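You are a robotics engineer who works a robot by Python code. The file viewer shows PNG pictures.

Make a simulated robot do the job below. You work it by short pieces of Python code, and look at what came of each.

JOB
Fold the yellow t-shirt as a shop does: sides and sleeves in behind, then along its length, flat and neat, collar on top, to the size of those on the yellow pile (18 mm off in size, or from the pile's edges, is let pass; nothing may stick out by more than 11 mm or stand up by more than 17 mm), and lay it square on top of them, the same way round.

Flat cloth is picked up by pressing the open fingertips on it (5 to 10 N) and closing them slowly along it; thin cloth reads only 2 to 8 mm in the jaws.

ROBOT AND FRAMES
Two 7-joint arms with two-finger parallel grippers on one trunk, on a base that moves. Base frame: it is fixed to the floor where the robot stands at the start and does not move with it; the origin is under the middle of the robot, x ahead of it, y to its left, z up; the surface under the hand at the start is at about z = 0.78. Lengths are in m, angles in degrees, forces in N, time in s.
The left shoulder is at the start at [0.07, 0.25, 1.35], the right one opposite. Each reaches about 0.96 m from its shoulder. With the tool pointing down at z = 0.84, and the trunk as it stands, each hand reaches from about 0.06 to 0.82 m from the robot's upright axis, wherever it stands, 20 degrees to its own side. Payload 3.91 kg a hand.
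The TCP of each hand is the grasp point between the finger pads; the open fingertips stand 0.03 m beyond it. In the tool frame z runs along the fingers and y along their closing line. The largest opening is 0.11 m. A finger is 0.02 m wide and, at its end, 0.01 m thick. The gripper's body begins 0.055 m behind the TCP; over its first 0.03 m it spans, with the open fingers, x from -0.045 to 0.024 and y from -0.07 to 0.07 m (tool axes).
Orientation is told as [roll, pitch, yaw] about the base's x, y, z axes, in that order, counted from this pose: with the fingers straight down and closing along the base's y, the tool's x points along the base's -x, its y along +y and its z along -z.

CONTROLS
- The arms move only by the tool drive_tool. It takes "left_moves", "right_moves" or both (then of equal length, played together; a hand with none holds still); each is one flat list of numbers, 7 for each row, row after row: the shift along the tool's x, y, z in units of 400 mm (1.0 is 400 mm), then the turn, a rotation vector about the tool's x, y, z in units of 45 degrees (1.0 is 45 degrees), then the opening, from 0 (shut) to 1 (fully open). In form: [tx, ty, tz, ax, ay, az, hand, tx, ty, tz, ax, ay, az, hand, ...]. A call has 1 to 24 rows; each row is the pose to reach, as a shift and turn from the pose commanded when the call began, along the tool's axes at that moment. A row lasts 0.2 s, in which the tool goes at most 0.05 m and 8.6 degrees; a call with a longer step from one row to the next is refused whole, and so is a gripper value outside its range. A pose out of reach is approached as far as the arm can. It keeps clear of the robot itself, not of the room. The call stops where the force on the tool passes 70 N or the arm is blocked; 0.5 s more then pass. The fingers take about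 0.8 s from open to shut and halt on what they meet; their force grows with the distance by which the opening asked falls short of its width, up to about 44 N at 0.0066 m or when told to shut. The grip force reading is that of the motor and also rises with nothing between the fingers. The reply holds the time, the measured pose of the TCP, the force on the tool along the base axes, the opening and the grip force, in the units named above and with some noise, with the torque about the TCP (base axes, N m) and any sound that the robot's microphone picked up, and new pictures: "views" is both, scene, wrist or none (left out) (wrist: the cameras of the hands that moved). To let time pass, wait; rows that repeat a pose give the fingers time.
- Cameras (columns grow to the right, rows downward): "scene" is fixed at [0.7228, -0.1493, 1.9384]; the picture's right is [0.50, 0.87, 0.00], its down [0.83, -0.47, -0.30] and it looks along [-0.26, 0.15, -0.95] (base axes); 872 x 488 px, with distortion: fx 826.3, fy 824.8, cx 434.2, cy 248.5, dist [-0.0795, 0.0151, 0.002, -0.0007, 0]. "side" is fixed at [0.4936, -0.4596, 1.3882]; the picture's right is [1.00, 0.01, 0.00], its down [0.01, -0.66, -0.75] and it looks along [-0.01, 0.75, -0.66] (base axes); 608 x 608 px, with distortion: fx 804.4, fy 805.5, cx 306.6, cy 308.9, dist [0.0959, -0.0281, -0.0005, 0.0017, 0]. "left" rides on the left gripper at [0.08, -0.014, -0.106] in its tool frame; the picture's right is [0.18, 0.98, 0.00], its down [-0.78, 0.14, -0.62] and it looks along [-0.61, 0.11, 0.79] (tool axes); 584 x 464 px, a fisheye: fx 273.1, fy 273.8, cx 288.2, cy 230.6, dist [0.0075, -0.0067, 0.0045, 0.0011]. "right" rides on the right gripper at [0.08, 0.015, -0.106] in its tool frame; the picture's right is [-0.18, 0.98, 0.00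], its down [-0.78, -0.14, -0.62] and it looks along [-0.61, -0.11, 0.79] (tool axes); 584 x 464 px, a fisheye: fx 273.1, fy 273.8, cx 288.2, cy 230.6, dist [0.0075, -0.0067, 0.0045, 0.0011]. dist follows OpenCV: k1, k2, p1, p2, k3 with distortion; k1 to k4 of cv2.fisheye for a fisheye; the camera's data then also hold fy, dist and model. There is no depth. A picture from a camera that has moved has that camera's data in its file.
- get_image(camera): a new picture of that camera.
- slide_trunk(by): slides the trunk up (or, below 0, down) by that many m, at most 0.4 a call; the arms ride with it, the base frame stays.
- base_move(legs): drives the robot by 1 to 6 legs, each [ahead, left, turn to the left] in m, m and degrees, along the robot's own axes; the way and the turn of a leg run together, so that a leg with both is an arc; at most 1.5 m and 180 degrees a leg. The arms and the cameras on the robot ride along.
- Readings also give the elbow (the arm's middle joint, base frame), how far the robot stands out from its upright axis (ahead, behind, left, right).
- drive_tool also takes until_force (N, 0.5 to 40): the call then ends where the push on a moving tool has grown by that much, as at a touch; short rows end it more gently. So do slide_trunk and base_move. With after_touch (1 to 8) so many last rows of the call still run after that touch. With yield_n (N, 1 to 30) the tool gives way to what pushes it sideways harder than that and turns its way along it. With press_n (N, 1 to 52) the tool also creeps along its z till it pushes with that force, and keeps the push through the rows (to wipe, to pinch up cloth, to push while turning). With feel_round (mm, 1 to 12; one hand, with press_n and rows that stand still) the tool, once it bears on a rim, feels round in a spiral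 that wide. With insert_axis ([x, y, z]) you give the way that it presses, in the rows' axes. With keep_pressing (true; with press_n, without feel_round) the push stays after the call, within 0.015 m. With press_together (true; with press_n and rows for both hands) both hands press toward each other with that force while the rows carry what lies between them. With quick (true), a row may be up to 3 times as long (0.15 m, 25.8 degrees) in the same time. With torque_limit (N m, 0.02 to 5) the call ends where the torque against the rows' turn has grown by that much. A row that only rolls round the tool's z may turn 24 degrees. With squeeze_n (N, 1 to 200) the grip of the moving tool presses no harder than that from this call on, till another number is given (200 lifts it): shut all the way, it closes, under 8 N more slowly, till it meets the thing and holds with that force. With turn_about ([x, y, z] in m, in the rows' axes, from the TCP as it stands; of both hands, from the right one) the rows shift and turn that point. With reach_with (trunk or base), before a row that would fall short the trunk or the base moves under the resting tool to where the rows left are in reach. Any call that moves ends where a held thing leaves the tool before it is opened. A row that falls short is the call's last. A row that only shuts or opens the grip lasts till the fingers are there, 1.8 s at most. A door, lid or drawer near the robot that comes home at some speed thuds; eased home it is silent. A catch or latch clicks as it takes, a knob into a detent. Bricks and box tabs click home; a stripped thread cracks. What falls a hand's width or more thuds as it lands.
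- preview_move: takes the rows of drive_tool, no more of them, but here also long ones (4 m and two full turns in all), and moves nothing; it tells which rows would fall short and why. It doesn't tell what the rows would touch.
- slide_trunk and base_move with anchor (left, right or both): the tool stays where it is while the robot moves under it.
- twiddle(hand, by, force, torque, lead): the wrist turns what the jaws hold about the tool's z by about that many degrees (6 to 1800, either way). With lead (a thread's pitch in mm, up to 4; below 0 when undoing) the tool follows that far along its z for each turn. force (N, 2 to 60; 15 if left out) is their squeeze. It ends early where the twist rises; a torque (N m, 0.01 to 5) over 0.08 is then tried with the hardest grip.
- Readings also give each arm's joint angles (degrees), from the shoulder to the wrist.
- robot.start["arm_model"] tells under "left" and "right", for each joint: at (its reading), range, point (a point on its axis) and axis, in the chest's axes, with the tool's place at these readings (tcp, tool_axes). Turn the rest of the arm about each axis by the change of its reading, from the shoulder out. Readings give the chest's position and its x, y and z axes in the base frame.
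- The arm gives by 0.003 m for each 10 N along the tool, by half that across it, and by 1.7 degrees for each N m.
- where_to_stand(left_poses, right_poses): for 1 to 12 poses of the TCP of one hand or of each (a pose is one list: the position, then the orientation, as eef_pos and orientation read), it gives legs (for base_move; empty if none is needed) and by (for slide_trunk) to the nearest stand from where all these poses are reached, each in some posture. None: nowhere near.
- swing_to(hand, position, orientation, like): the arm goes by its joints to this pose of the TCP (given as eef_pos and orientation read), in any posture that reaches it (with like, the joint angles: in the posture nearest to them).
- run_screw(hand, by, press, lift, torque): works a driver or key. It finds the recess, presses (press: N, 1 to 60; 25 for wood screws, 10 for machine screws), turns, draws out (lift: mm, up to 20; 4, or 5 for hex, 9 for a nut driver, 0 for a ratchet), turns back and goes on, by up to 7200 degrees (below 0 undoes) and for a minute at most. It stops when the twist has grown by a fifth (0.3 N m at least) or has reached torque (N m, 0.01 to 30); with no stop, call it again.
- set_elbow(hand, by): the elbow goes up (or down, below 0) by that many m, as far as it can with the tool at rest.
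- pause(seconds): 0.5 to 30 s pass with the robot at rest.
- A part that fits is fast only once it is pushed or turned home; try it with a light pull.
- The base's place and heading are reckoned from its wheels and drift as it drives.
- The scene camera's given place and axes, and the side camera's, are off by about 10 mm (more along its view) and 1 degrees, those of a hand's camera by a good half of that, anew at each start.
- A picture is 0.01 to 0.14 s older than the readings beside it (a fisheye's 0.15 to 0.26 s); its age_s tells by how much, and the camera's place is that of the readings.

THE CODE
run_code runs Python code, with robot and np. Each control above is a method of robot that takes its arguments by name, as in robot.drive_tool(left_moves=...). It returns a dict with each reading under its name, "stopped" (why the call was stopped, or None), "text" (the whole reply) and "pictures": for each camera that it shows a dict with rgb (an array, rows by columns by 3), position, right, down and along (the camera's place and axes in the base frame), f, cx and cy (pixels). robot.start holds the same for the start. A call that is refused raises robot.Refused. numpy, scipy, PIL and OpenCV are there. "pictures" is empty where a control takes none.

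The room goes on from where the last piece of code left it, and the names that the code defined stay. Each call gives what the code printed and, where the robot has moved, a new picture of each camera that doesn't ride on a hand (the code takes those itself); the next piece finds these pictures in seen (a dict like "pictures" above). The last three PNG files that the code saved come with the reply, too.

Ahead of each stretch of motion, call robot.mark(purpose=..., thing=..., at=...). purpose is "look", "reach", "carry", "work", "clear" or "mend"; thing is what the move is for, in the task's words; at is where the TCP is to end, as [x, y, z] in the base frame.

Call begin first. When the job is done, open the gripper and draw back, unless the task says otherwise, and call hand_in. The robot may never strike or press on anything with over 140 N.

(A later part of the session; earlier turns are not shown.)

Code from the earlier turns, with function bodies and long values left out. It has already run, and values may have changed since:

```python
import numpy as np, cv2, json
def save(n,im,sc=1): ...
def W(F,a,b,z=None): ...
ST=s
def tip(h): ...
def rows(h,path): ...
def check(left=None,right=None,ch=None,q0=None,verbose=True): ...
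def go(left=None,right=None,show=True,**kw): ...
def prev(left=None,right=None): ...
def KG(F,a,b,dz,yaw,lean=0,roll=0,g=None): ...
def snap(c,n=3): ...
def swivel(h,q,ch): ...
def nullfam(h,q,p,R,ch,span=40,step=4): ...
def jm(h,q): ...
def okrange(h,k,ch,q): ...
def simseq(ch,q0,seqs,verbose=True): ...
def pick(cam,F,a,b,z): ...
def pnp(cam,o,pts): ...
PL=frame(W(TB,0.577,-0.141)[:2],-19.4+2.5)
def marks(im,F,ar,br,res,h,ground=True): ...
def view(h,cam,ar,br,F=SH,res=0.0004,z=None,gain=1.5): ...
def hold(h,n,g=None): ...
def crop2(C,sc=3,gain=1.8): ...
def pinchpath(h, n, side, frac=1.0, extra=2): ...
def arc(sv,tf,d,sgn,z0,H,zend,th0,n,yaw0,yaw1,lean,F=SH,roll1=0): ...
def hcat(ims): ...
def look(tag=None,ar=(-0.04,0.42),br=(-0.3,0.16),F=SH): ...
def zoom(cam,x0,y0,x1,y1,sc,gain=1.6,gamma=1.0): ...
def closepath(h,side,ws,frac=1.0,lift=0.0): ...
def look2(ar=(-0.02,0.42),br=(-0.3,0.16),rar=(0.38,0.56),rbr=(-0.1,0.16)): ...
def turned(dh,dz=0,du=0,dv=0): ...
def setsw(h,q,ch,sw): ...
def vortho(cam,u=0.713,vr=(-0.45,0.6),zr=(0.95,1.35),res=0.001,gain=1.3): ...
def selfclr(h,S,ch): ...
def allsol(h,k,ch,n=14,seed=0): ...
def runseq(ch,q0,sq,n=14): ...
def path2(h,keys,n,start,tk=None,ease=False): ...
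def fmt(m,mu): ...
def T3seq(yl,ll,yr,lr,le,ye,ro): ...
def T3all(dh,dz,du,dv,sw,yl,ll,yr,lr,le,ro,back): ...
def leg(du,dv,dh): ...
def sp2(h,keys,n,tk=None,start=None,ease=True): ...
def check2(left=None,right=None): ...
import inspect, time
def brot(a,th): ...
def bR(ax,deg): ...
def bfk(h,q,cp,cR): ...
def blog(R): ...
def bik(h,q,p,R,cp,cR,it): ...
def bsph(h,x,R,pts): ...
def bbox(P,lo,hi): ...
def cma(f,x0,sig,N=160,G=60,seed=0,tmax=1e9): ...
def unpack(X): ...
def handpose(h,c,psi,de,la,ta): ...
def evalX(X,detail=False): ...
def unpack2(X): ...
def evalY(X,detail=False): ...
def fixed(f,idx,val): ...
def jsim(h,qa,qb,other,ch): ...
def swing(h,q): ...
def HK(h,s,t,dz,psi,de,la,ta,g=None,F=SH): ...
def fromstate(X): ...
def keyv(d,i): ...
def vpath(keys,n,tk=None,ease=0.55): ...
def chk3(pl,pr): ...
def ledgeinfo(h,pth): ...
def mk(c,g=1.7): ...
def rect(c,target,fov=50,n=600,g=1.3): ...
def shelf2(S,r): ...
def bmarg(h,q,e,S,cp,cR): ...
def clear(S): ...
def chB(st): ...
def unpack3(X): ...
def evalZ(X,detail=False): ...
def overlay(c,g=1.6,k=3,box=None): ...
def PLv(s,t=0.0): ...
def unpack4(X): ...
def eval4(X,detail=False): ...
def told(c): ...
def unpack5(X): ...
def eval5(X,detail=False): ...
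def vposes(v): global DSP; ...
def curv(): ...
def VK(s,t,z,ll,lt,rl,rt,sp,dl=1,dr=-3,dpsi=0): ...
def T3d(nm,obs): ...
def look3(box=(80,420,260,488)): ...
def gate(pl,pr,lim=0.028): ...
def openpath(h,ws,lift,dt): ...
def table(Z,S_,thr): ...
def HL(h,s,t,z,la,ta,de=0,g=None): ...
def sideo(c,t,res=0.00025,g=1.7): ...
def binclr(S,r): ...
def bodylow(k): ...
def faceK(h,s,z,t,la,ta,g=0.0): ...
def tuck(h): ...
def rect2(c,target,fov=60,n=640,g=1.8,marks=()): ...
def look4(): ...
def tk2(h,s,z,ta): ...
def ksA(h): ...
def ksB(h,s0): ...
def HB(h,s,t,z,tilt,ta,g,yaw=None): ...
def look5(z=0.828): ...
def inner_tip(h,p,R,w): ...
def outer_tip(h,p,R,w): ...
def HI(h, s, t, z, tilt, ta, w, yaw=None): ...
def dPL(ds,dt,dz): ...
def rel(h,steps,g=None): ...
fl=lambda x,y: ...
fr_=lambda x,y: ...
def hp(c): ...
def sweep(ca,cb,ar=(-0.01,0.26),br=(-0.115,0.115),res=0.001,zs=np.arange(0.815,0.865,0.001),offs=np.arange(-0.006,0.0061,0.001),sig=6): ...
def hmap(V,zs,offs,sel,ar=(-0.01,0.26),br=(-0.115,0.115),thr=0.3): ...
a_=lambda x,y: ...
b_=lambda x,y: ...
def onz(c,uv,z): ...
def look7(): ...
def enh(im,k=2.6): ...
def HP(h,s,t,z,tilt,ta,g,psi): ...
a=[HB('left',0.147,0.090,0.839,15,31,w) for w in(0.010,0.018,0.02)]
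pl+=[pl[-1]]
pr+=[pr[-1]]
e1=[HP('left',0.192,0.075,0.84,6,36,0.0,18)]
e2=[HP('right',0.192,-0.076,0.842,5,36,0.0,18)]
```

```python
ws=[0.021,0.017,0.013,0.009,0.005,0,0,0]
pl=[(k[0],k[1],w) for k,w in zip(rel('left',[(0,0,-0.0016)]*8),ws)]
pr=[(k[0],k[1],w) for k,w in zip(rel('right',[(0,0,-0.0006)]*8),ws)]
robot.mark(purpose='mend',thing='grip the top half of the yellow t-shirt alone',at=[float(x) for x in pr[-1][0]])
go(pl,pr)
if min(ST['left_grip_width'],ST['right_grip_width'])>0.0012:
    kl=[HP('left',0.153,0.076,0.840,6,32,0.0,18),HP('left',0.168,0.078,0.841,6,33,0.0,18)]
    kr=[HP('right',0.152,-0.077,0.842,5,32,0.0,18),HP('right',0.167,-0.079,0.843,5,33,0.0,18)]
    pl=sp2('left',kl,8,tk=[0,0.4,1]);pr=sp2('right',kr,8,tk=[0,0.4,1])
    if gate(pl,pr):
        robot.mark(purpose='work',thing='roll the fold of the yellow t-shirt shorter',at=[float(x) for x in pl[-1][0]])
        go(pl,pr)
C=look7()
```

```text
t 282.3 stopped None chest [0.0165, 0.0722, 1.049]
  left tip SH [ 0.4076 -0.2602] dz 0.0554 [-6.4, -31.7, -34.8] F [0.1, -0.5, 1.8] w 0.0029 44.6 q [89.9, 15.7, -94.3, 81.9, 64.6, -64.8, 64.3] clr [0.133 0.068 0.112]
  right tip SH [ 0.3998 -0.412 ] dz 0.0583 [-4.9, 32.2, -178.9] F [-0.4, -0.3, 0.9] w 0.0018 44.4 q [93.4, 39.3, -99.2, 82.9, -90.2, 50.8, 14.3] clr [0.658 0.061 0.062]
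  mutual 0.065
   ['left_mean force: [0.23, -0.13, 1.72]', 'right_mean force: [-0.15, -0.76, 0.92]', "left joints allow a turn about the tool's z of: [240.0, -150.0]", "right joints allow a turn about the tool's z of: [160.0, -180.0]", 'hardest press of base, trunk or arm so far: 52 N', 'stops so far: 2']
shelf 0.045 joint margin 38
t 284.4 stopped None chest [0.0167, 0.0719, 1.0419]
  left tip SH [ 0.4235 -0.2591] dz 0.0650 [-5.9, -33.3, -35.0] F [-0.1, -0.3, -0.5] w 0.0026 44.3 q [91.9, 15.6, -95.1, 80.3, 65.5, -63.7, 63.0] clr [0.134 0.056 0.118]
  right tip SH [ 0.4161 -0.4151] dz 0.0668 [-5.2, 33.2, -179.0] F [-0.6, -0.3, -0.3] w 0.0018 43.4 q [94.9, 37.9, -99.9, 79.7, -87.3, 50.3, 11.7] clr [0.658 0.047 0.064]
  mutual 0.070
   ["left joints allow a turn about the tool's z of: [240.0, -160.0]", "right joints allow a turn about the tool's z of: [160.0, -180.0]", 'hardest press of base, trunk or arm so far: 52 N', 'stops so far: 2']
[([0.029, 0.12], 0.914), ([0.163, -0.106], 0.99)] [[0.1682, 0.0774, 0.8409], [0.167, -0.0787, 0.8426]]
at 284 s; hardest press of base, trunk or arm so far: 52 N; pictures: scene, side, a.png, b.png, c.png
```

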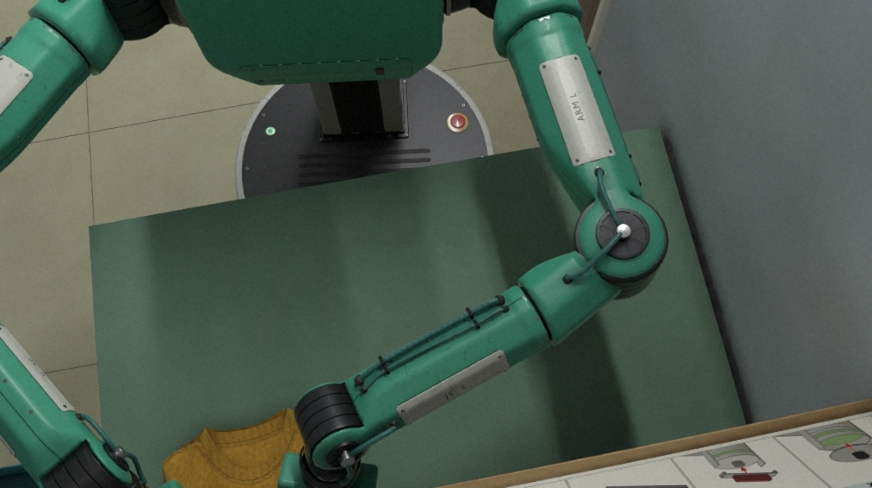

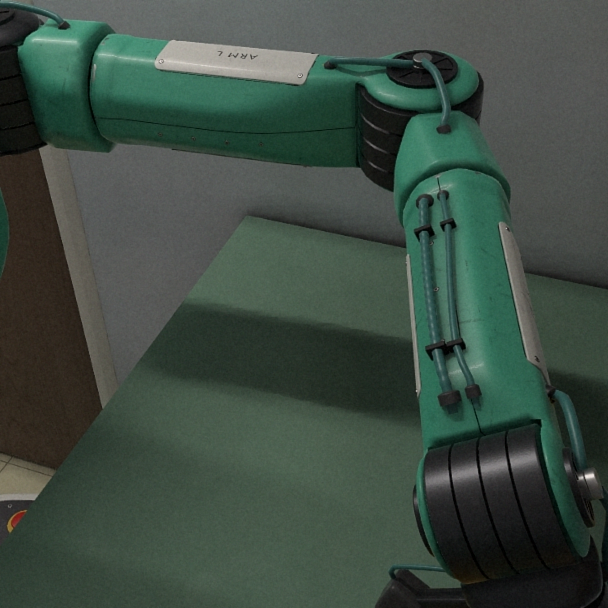

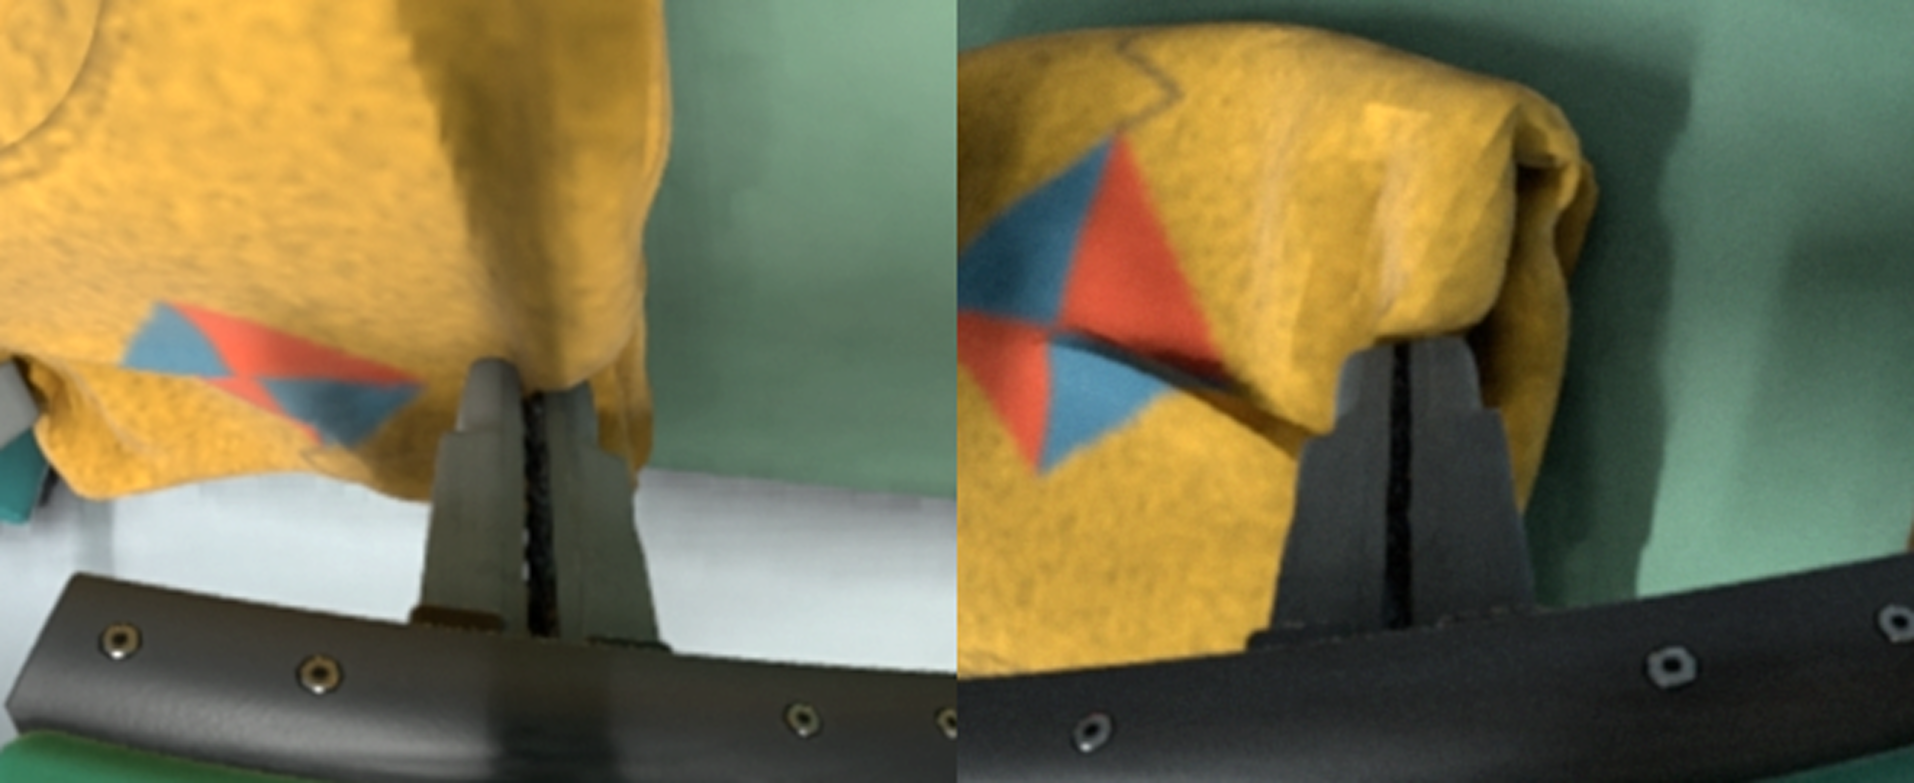

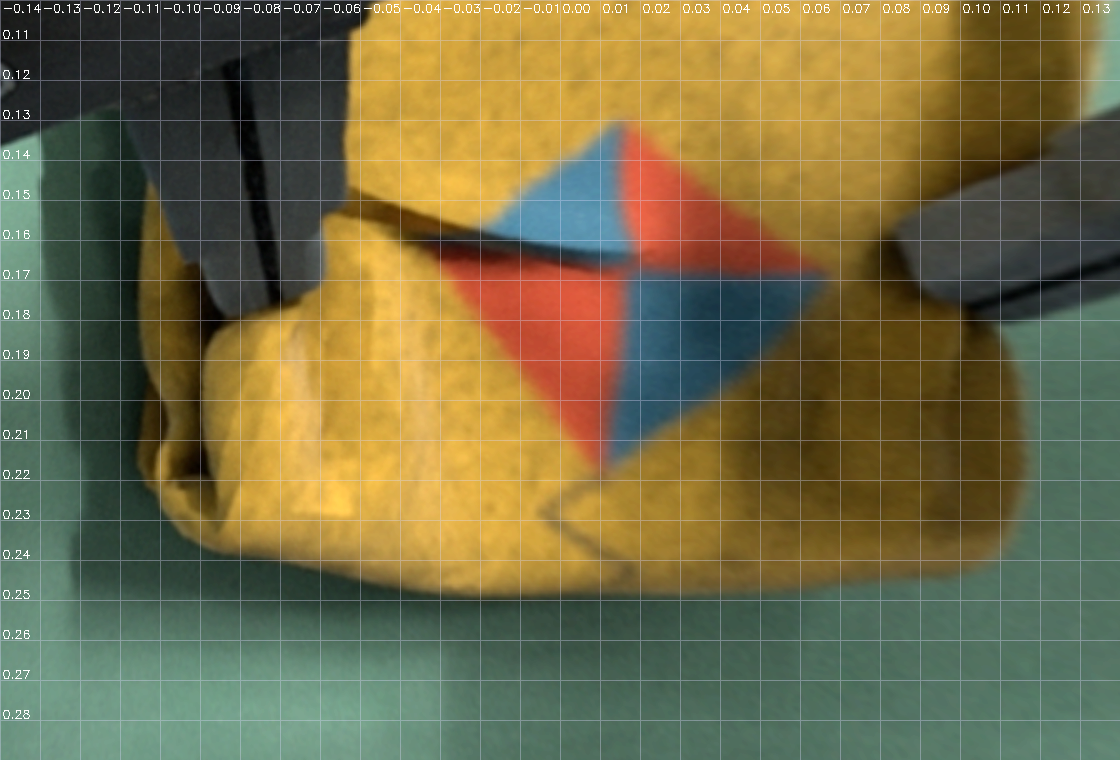

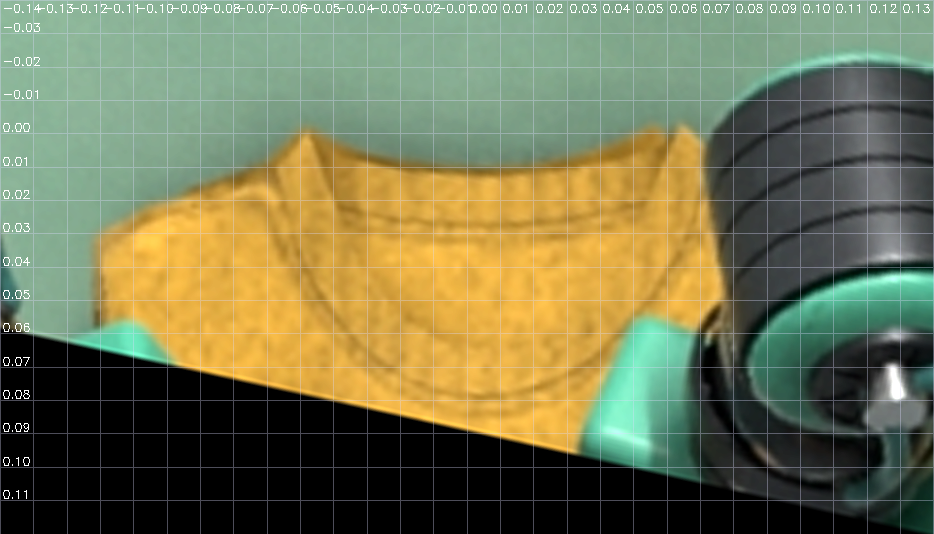

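```python
kl=[HP('left',0.184,0.080,0.839,6,35,0.0,18)]
kr=[HP('right',0.183,-0.082,0.841,5,35,0.0,18)]
pl=sp2('left',kl,6);pr=sp2('right',kr,6)
if gate(pl,pr):
    robot.mark(purpose='work',thing='roll the fold of the yellow t-shirt shorter',at=[float(x) for x in pl[-1][0]])
    go(pl,pr)
C=look7()
```

```text
shelf 0.043 joint margin 38
t 285.9 stopped None chest [0.0167, 0.0719, 1.0419]
  left tip SH [ 0.4386 -0.2573] dz 0.0633 [-5.9, -34.9, -35.0] F [-0.5, -0.9, -0.1] w 0.0026 43.8 q [91.3, 15.6, -95.1, 78.7, 64.1, -62.1, 62.0] clr [0.134 0.053 0.112]
  right tip SH [ 0.4314 -0.4193] dz 0.0651 [-4.8, 34.8, -178.7] F [-0.5, 0.5, -0.3] w 0.0018 43.9 q [93.9, 36.9, -99.1, 76.9, -87.1, 48.9, 9.5] clr [0.658 0.043 0.06 ]
  mutual 0.077
   ["left joints allow a turn about the tool's z of: [240.0, -160.0]", "right joints allow a turn about the tool's z of: [160.0, -180.0]", 'hardest press of base, trunk or arm so far: 52 N', 'stops so far: 2']
[([0.042, 0.123], 0.908), ([0.174, -0.11], 0.989)] [[0.1832, 0.0798, 0.8391], [0.1825, -0.0824, 0.841]]
at 287 s; hardest press of base, trunk or arm so far: 52 N; pictures: scene, side, a.png, b.png, c.png
```

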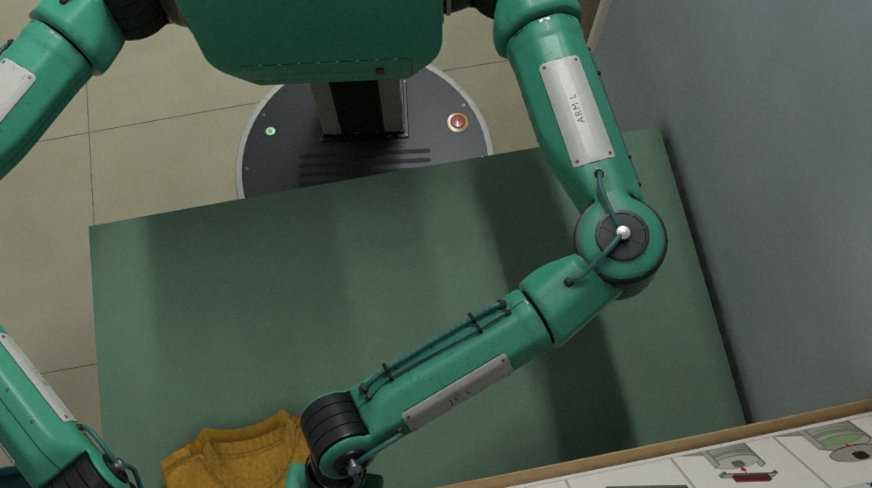

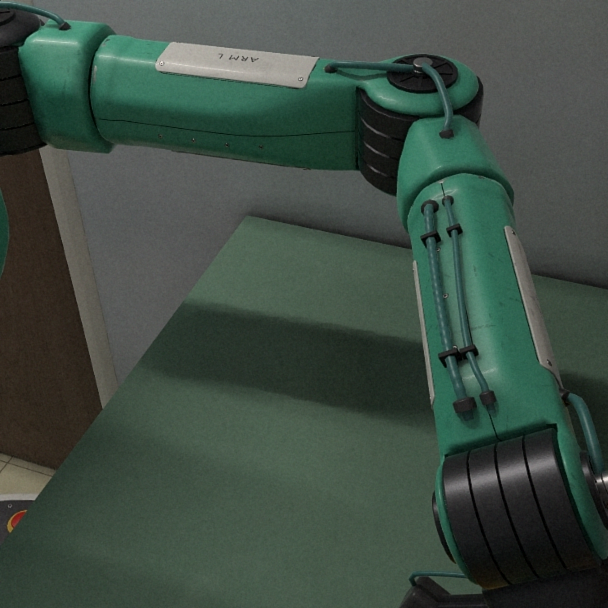

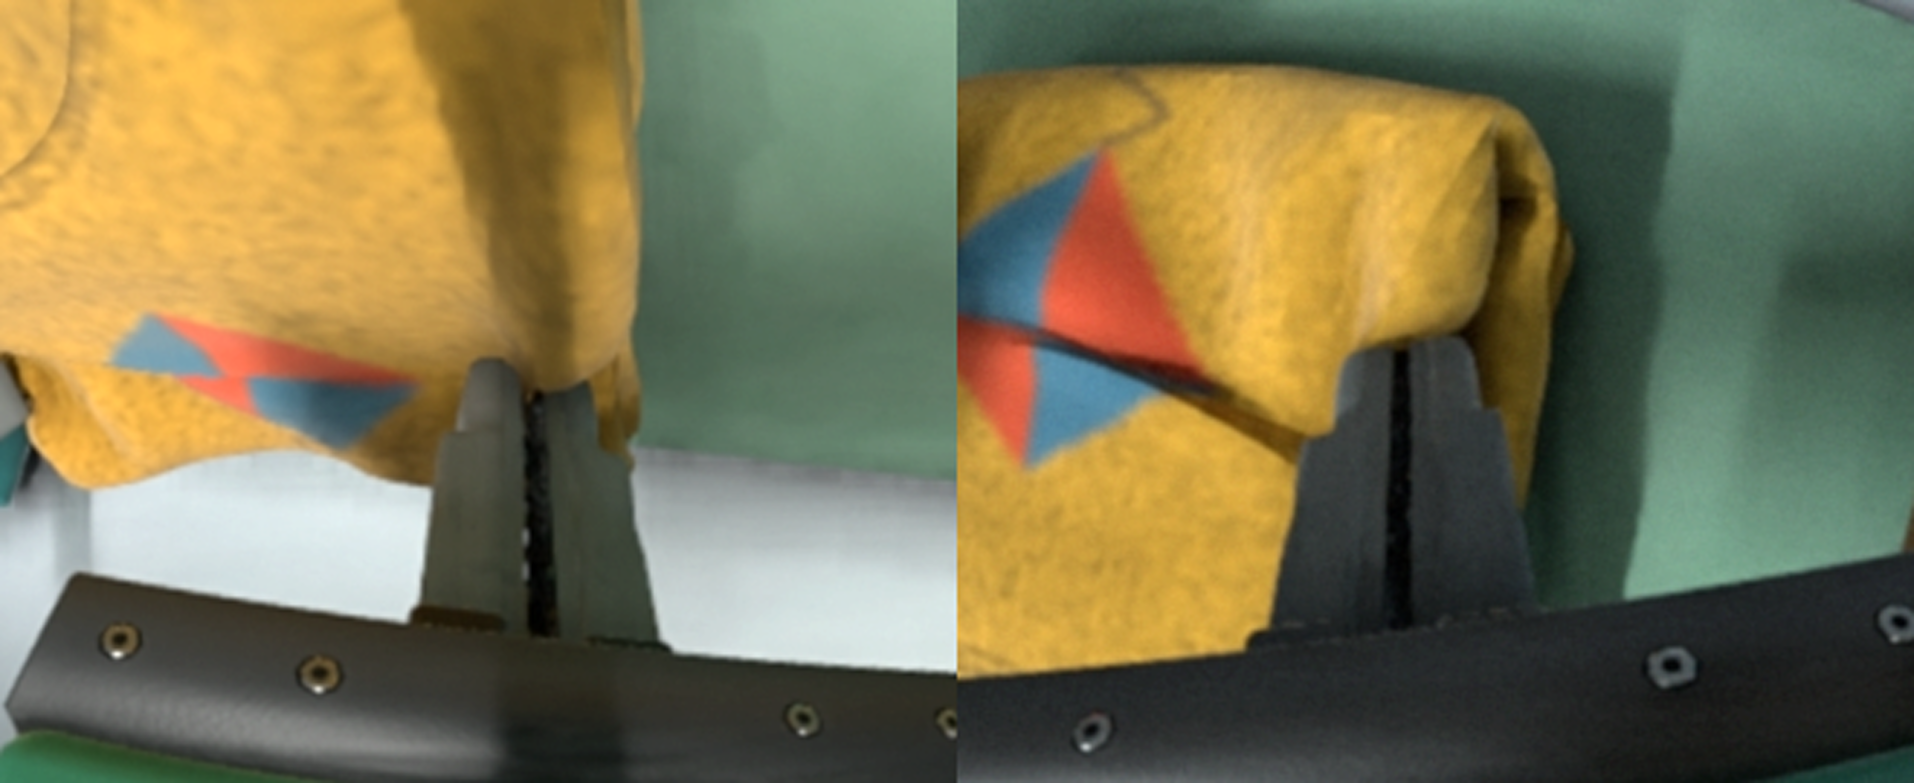

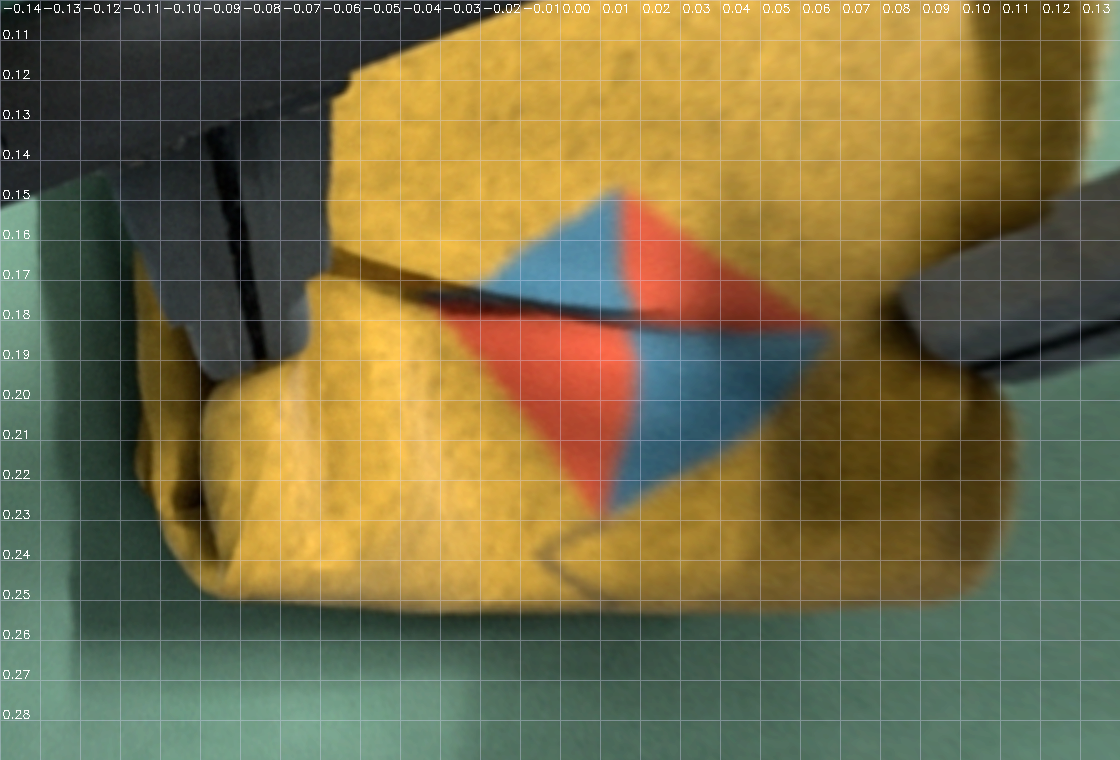

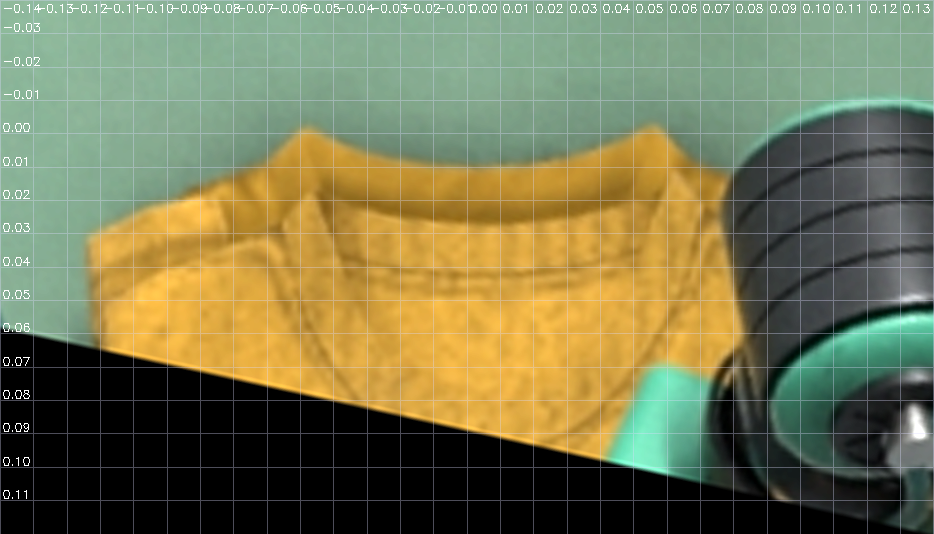

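```python
kl=[HP('left',0.174,0.079,0.838,6,34,0.0,18),HP('left',0.173,0.077,0.835,6,34,0.0,18)]
kr=[HP('right',0.172,-0.080,0.840,5,34,0.0,18),HP('right',0.171,-0.077,0.837,5,34,0.0,18)]
pl=sp2('left',kl,5);pr=sp2('right',kr,5)
pl+=[(pl[-1][0]+np.array([0,0,dz]),pl[-1][1],w) for w,dz in((0.008,0),(0.016,0.0005),(0.022,0.002))]
pr+=[(pr[-1][0]+np.array([0,0,dz]),pr[-1][1],w) for w,dz in((0.008,0),(0.016,0.0005),(0.022,0.002))]
pl2=sp2('left',[HP('left',0.165,0.080,0.862,8,33,0.024,15),HP('left',0.115,0.105,0.882,15,22,0.026,6),HB('left',0.075,0.122,0.885,20,12,0.028)],12,tk=[0,0.3,0.66,1],start=pl[-1])
pr2=sp2('right',[HP('right',0.163,-0.080,0.864,7,33,0.024,15),HP('right',0.12,-0.103,0.882,15,26,0.026,6),HB('right',0.085,-0.12,0.885,20,20,0.028)],12,tk=[0,0.3,0.66,1],start=pr[-1])
chk3(pl+pl2,pr+pr2)
if gate(pl+pl2,pr+pr2):
    robot.mark(purpose='work',thing='roll the fold of the yellow t-shirt shorter',at=[float(x) for x in pl[-1][0]])
    go(pl,pr,show=False)
    time.sleep(0.3);A=snap('right',3)
    robot.mark(purpose='reach',thing='shoulder corners of the folded yellow t-shirt',at=[float(x) for x in pl2[-1][0]])
    go(pl2,pr2)
    C=look5()
    save('a.png',np.clip(np.hstack([C['left']['rgb'][20:330,80:440],C['right']['rgb'][0:310,130:490]])*1.9,0,255).astype(np.uint8),2.65)
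```

```text
left step 0.019 4.1 err 0.000 wall/ledge/table [0.07  0.038 0.108] q [ 92.  25. -86.  92.  84. -73.  77.]
right step 0.017 3.3 err 0.000 wall/ledge/table [0.658 0.031 0.057] q [ 98.  47. -97.  85. -74.  63.  20.]
mutual 0.068
   left jm 38 el 78 self 0.084 dq 2
   right jm 47 el 76 self 0.118 dq 2
   side cam 0.261
shelf 0.031 joint margin 38
t 292.3 stopped None chest [0.0163, 0.072, 1.0422]
  left tip SH [ 0.3318 -0.2111] dz 0.1106 [-19.9, -12.0, -17.0] F [0.3, -0.2, 0.1] w 0.0275 0.1 q [92.1, 25.1, -85.6, 93.0, 84.3, -73.1, 77.6] clr [0.069 0.061 0.165]
  right tip SH [ 0.3321 -0.4521] dz 0.1088 [-20.1, 20.2, 162.9] F [-0.3, -0.7, 0.0] w 0.0275 0.0 q [98.0, 48.0, -96.1, 86.5, -74.9, 63.5, 21.5] clr [0.659 0.041 0.077]
  mutual 0.172
   ["left joints allow a turn about the tool's z of: [250.0, -90.0]", "right joints allow a turn about the tool's z of: [170.0, -190.0]", 'hardest press of base, trunk or arm so far: 52 N', 'stops so far: 2']
[([-0.035, 0.153], 1.004), ([0.109, -0.177], 1.021)] [[0.075, 0.122, 0.886], [0.085, -0.119, 0.885]]
at 292 s; hardest press of base, trunk or arm so far: 52 N; pictures: scene, side, b.png, c.png, a.png
```

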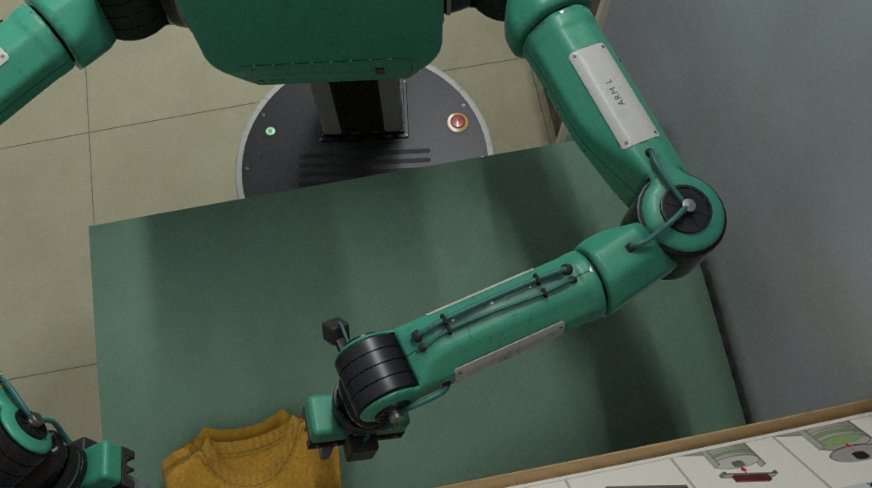

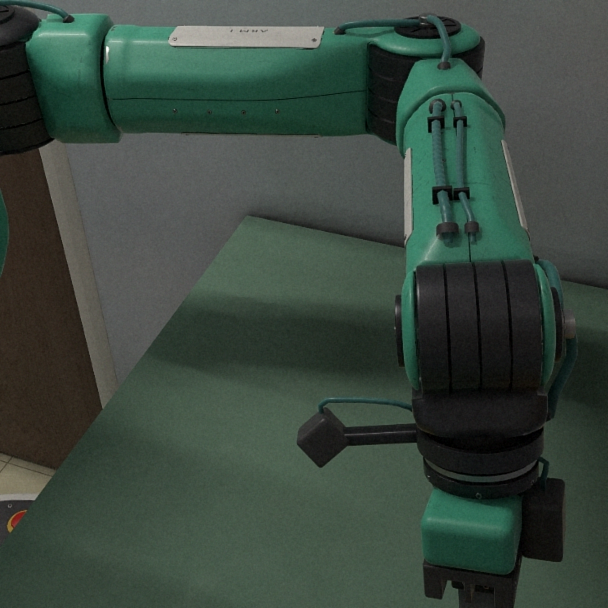

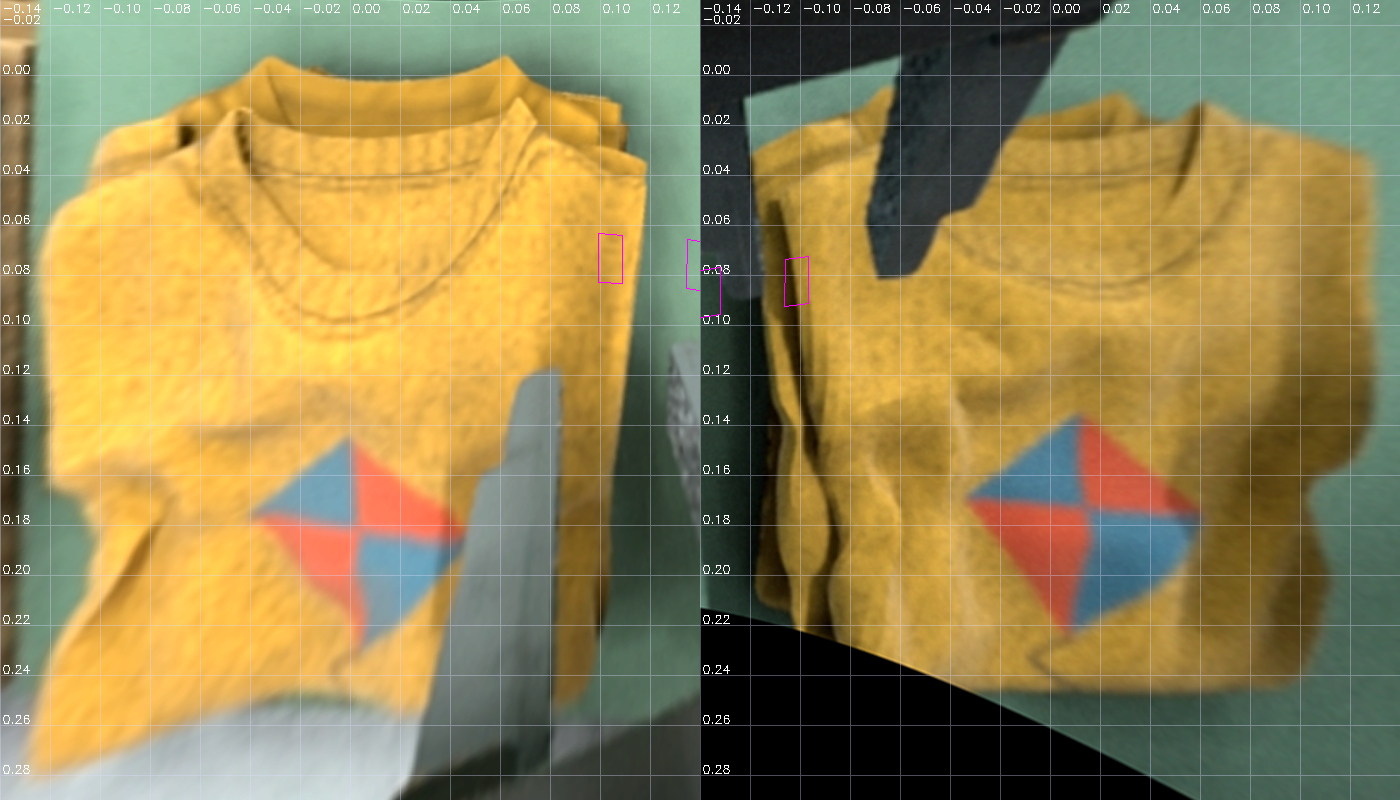

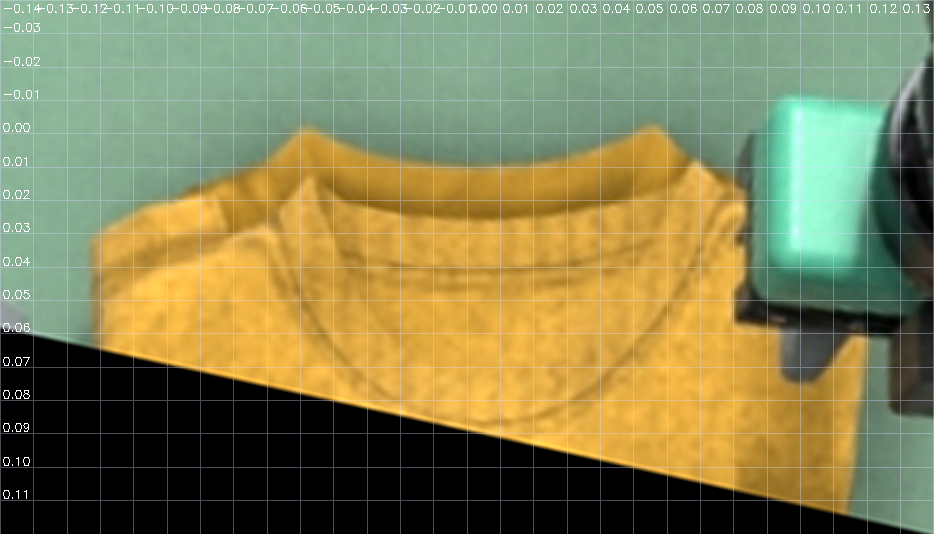

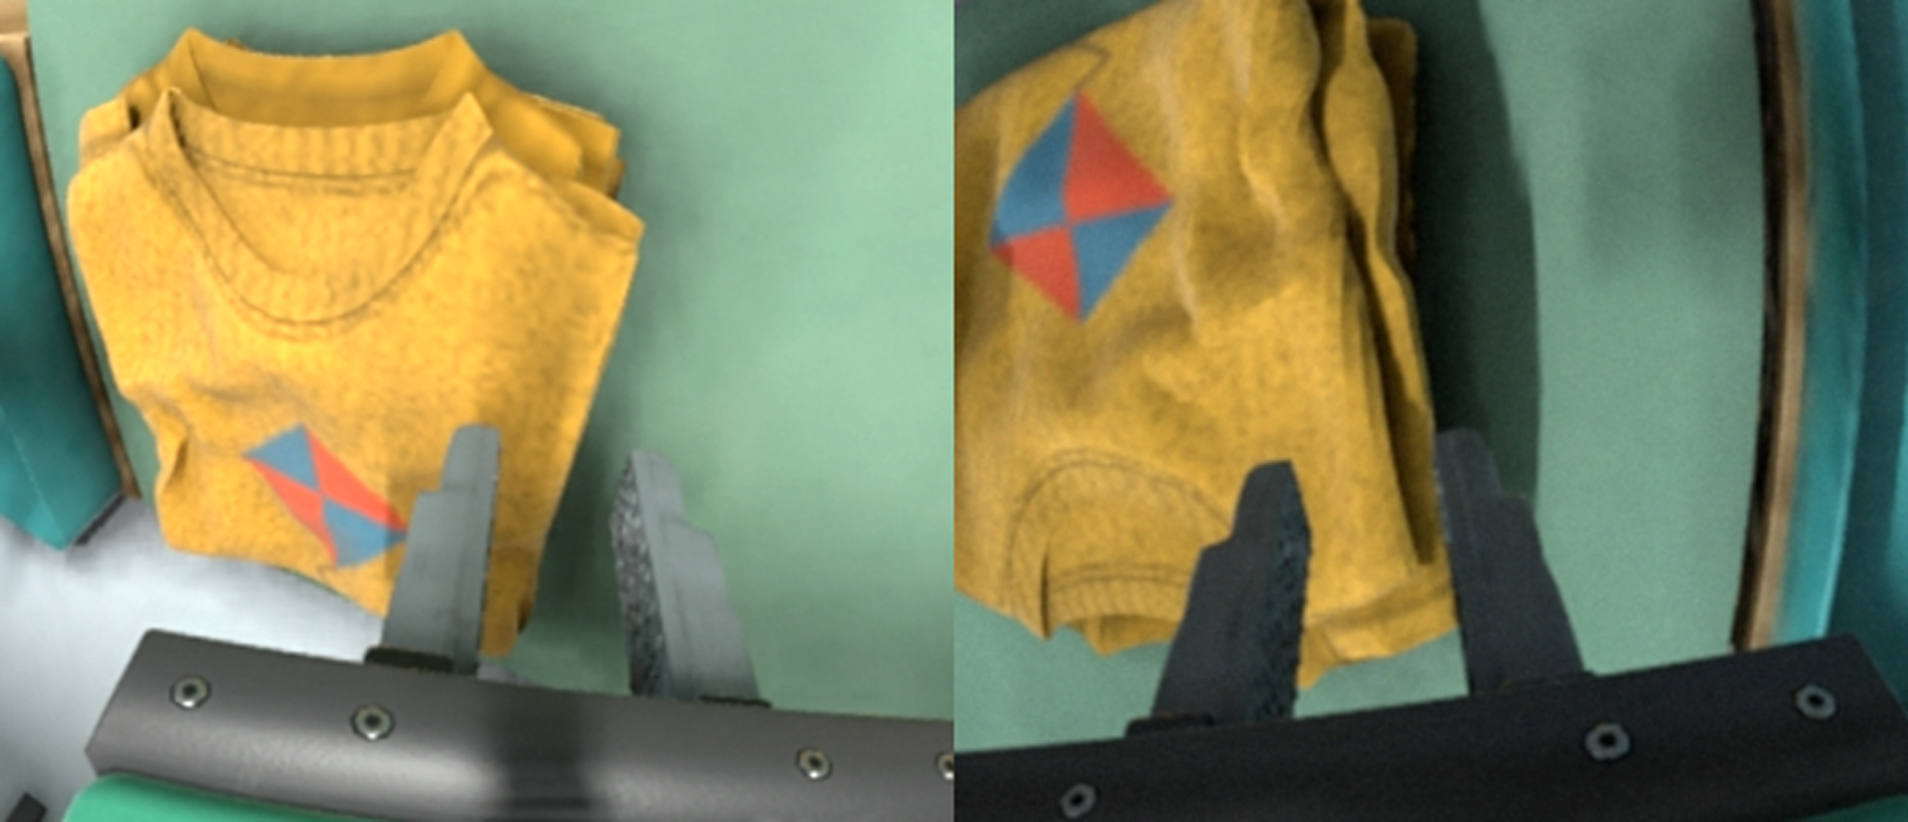

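```python
Sl=snap('left',14);Sr=snap('right',14);Sc=snap('scene',8)
save('a.png',np.clip(Sl['rgb'][35:215,215:345]*1.75,0,255).astype(np.uint8),7)
save('b.png',np.clip(Sl['rgb'][25:130,95:200]*1.75,0,255).astype(np.uint8),9)
save('c.png',np.clip(Sr['rgb'][0:275,200:340]*2.2,0,255).astype(np.uint8),5)
```

```text
at 292 s; hardest press of base, trunk or arm so far: 52 N; pictures: a.png, b.png, c.png
```

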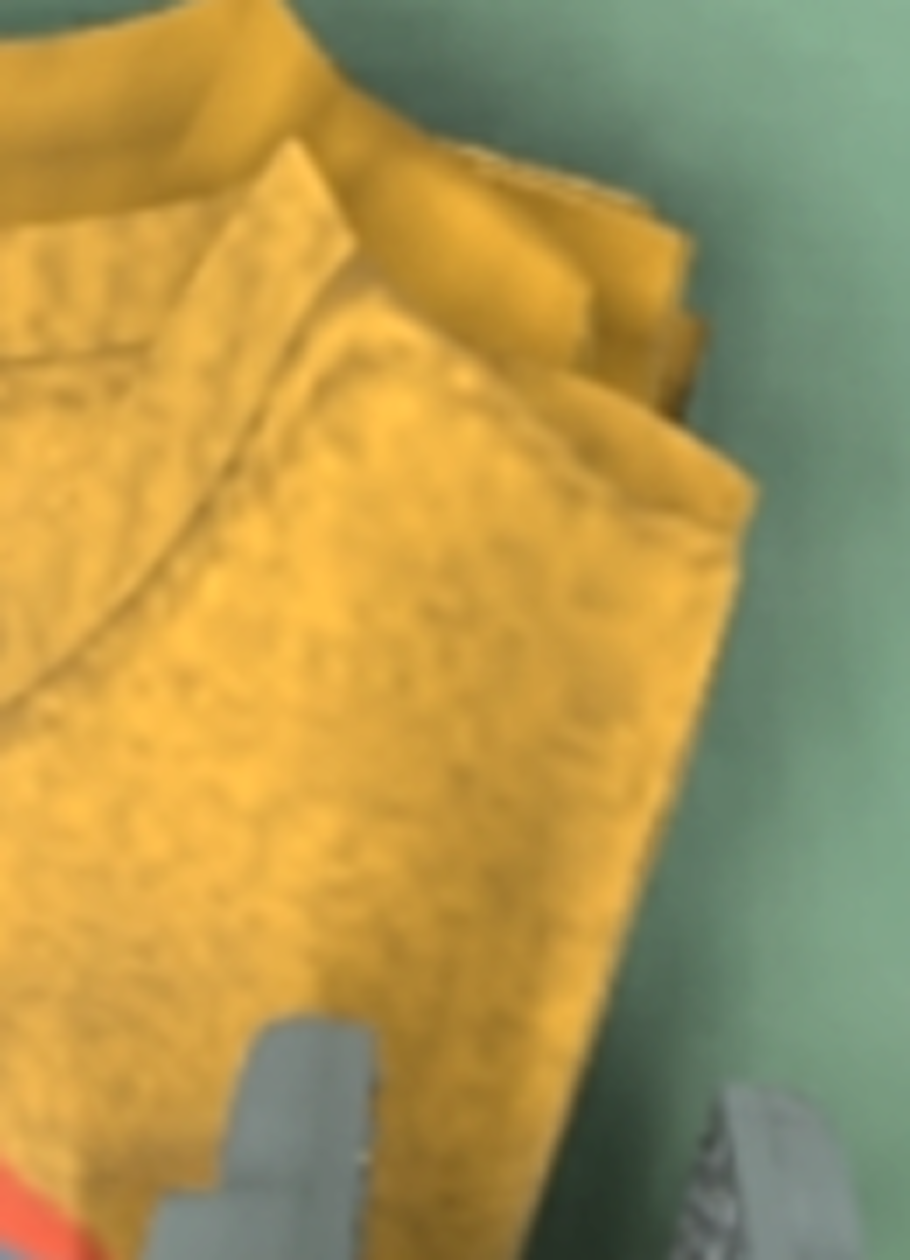

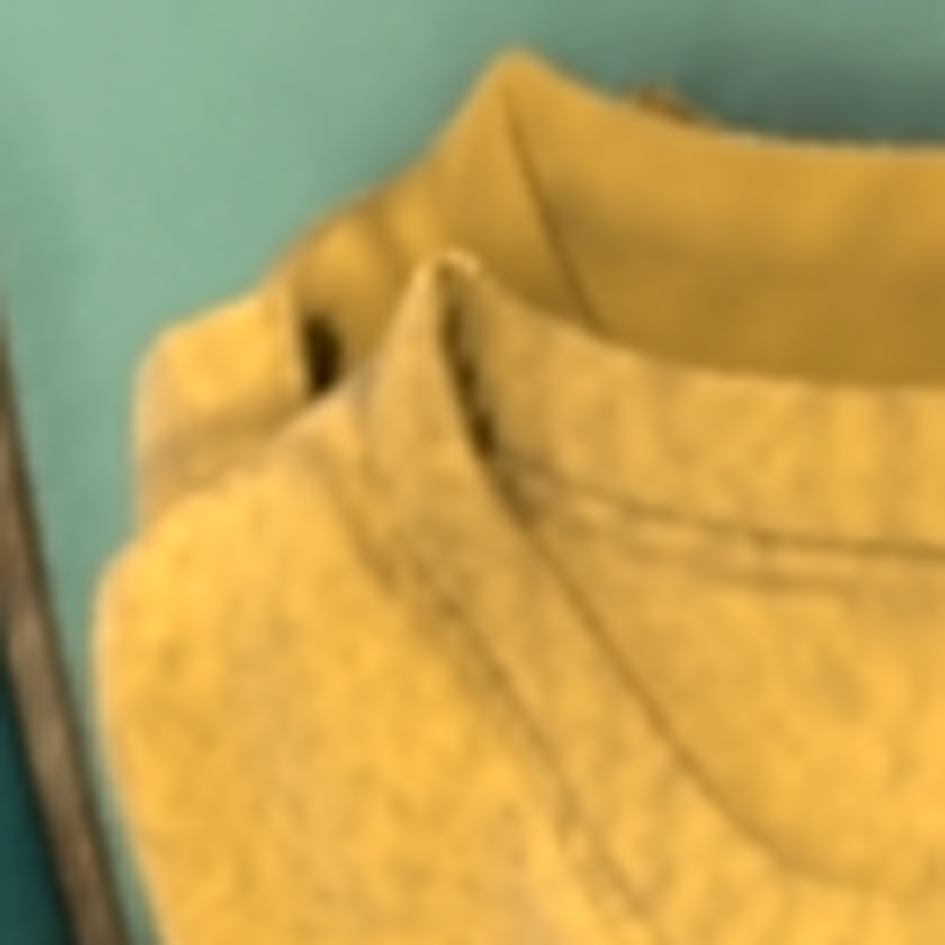

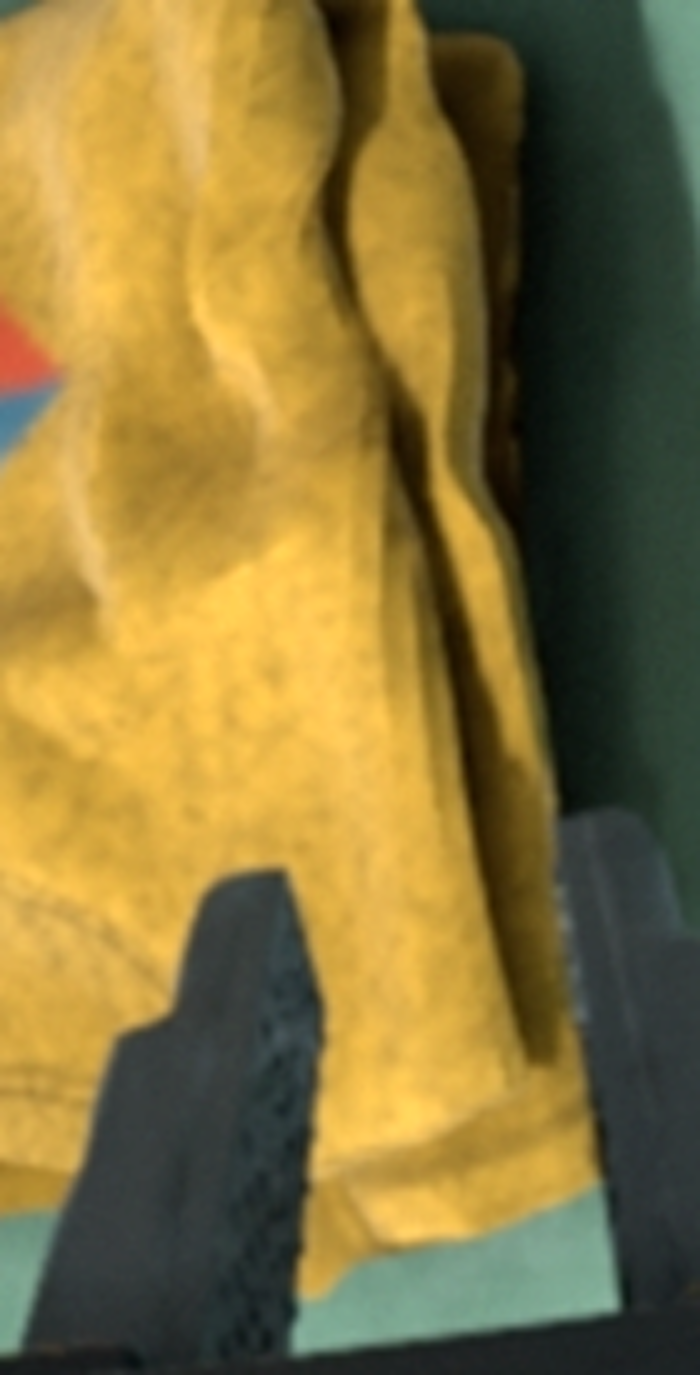

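```python
kl=[HI('left',0.068,0.098,0.858,23,8,0.033),HI('left',0.068,0.096,0.8280,24,6,0.033)]
kr=[HI('right',0.072,-0.095,0.860,23,10,0.030),HI('right',0.070,-0.093,0.8290,24,6,0.028)]
pl=sp2('left',kl,11,tk=[0,0.45,1]);pr=sp2('right',kr,11,tk=[0,0.45,1])
pl+=[pl[-1]];pr+=[pr[-1]]
chk3(pl,pr)
if gate(pl,pr,0.03):
    robot.mark(purpose='reach',thing='shoulder corners of the folded yellow t-shirt',at=[float(x) for x in pl[-1][0]])
    go(pl,pr)
    C=look5()
```

```text
left step 0.008 1.3 err 0.000 wall/ledge/table [0.07  0.055 0.092] q [ 85.  25. -86.  90.  86. -67.  74.]
right step 0.007 2.7 err 0.000 wall/ledge/table [0.659 0.044 0.02 ] q [ 93.  42. -97.  77. -66.  71.  18.]
mutual 0.163
   left jm 42 el 89 self 0.088 dq 0
   right jm 43 el 76 self 0.126 dq 1
   side cam 0.265
shelf 0.044 joint margin 42
t 294.7 stopped None chest [0.0166, 0.0721, 1.0405]
  left tip SH [ 0.3255 -0.2216] dz 0.0455 [-23.8, -6.1, -16.9] F [0.2, 0.4, 1.1] w 0.0334 0.1 q [85.6, 25.0, -86.3, 90.7, 85.8, -67.2, 75.1] clr [0.069 0.07  0.095]
  right tip SH [ 0.3186 -0.4385] dz 0.0481 [-23.9, 6.2, 163.0] F [0.3, -0.4, 1.0] w 0.0275 0.1 q [93.7, 43.2, -98.1, 78.5, -66.0, 70.4, 18.4] clr [0.658 0.054 0.024]
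  mutual 0.162
   ["left joints allow a turn about the tool's z of: [240.0, -100.0]", "right joints allow a turn about the tool's z of: [170.0, -190.0]", 'hardest press of base, trunk or arm so far: 52 N', 'stops so far: 2']
[([-0.027, 0.151], 0.947), ([0.128, -0.171], 0.946)] [[0.069, 0.111, 0.821], [0.071, -0.106, 0.824]]
at 295 s; hardest press of base, trunk or arm so far: 52 N; pictures: scene, side, a.png, b.png, c.png
```

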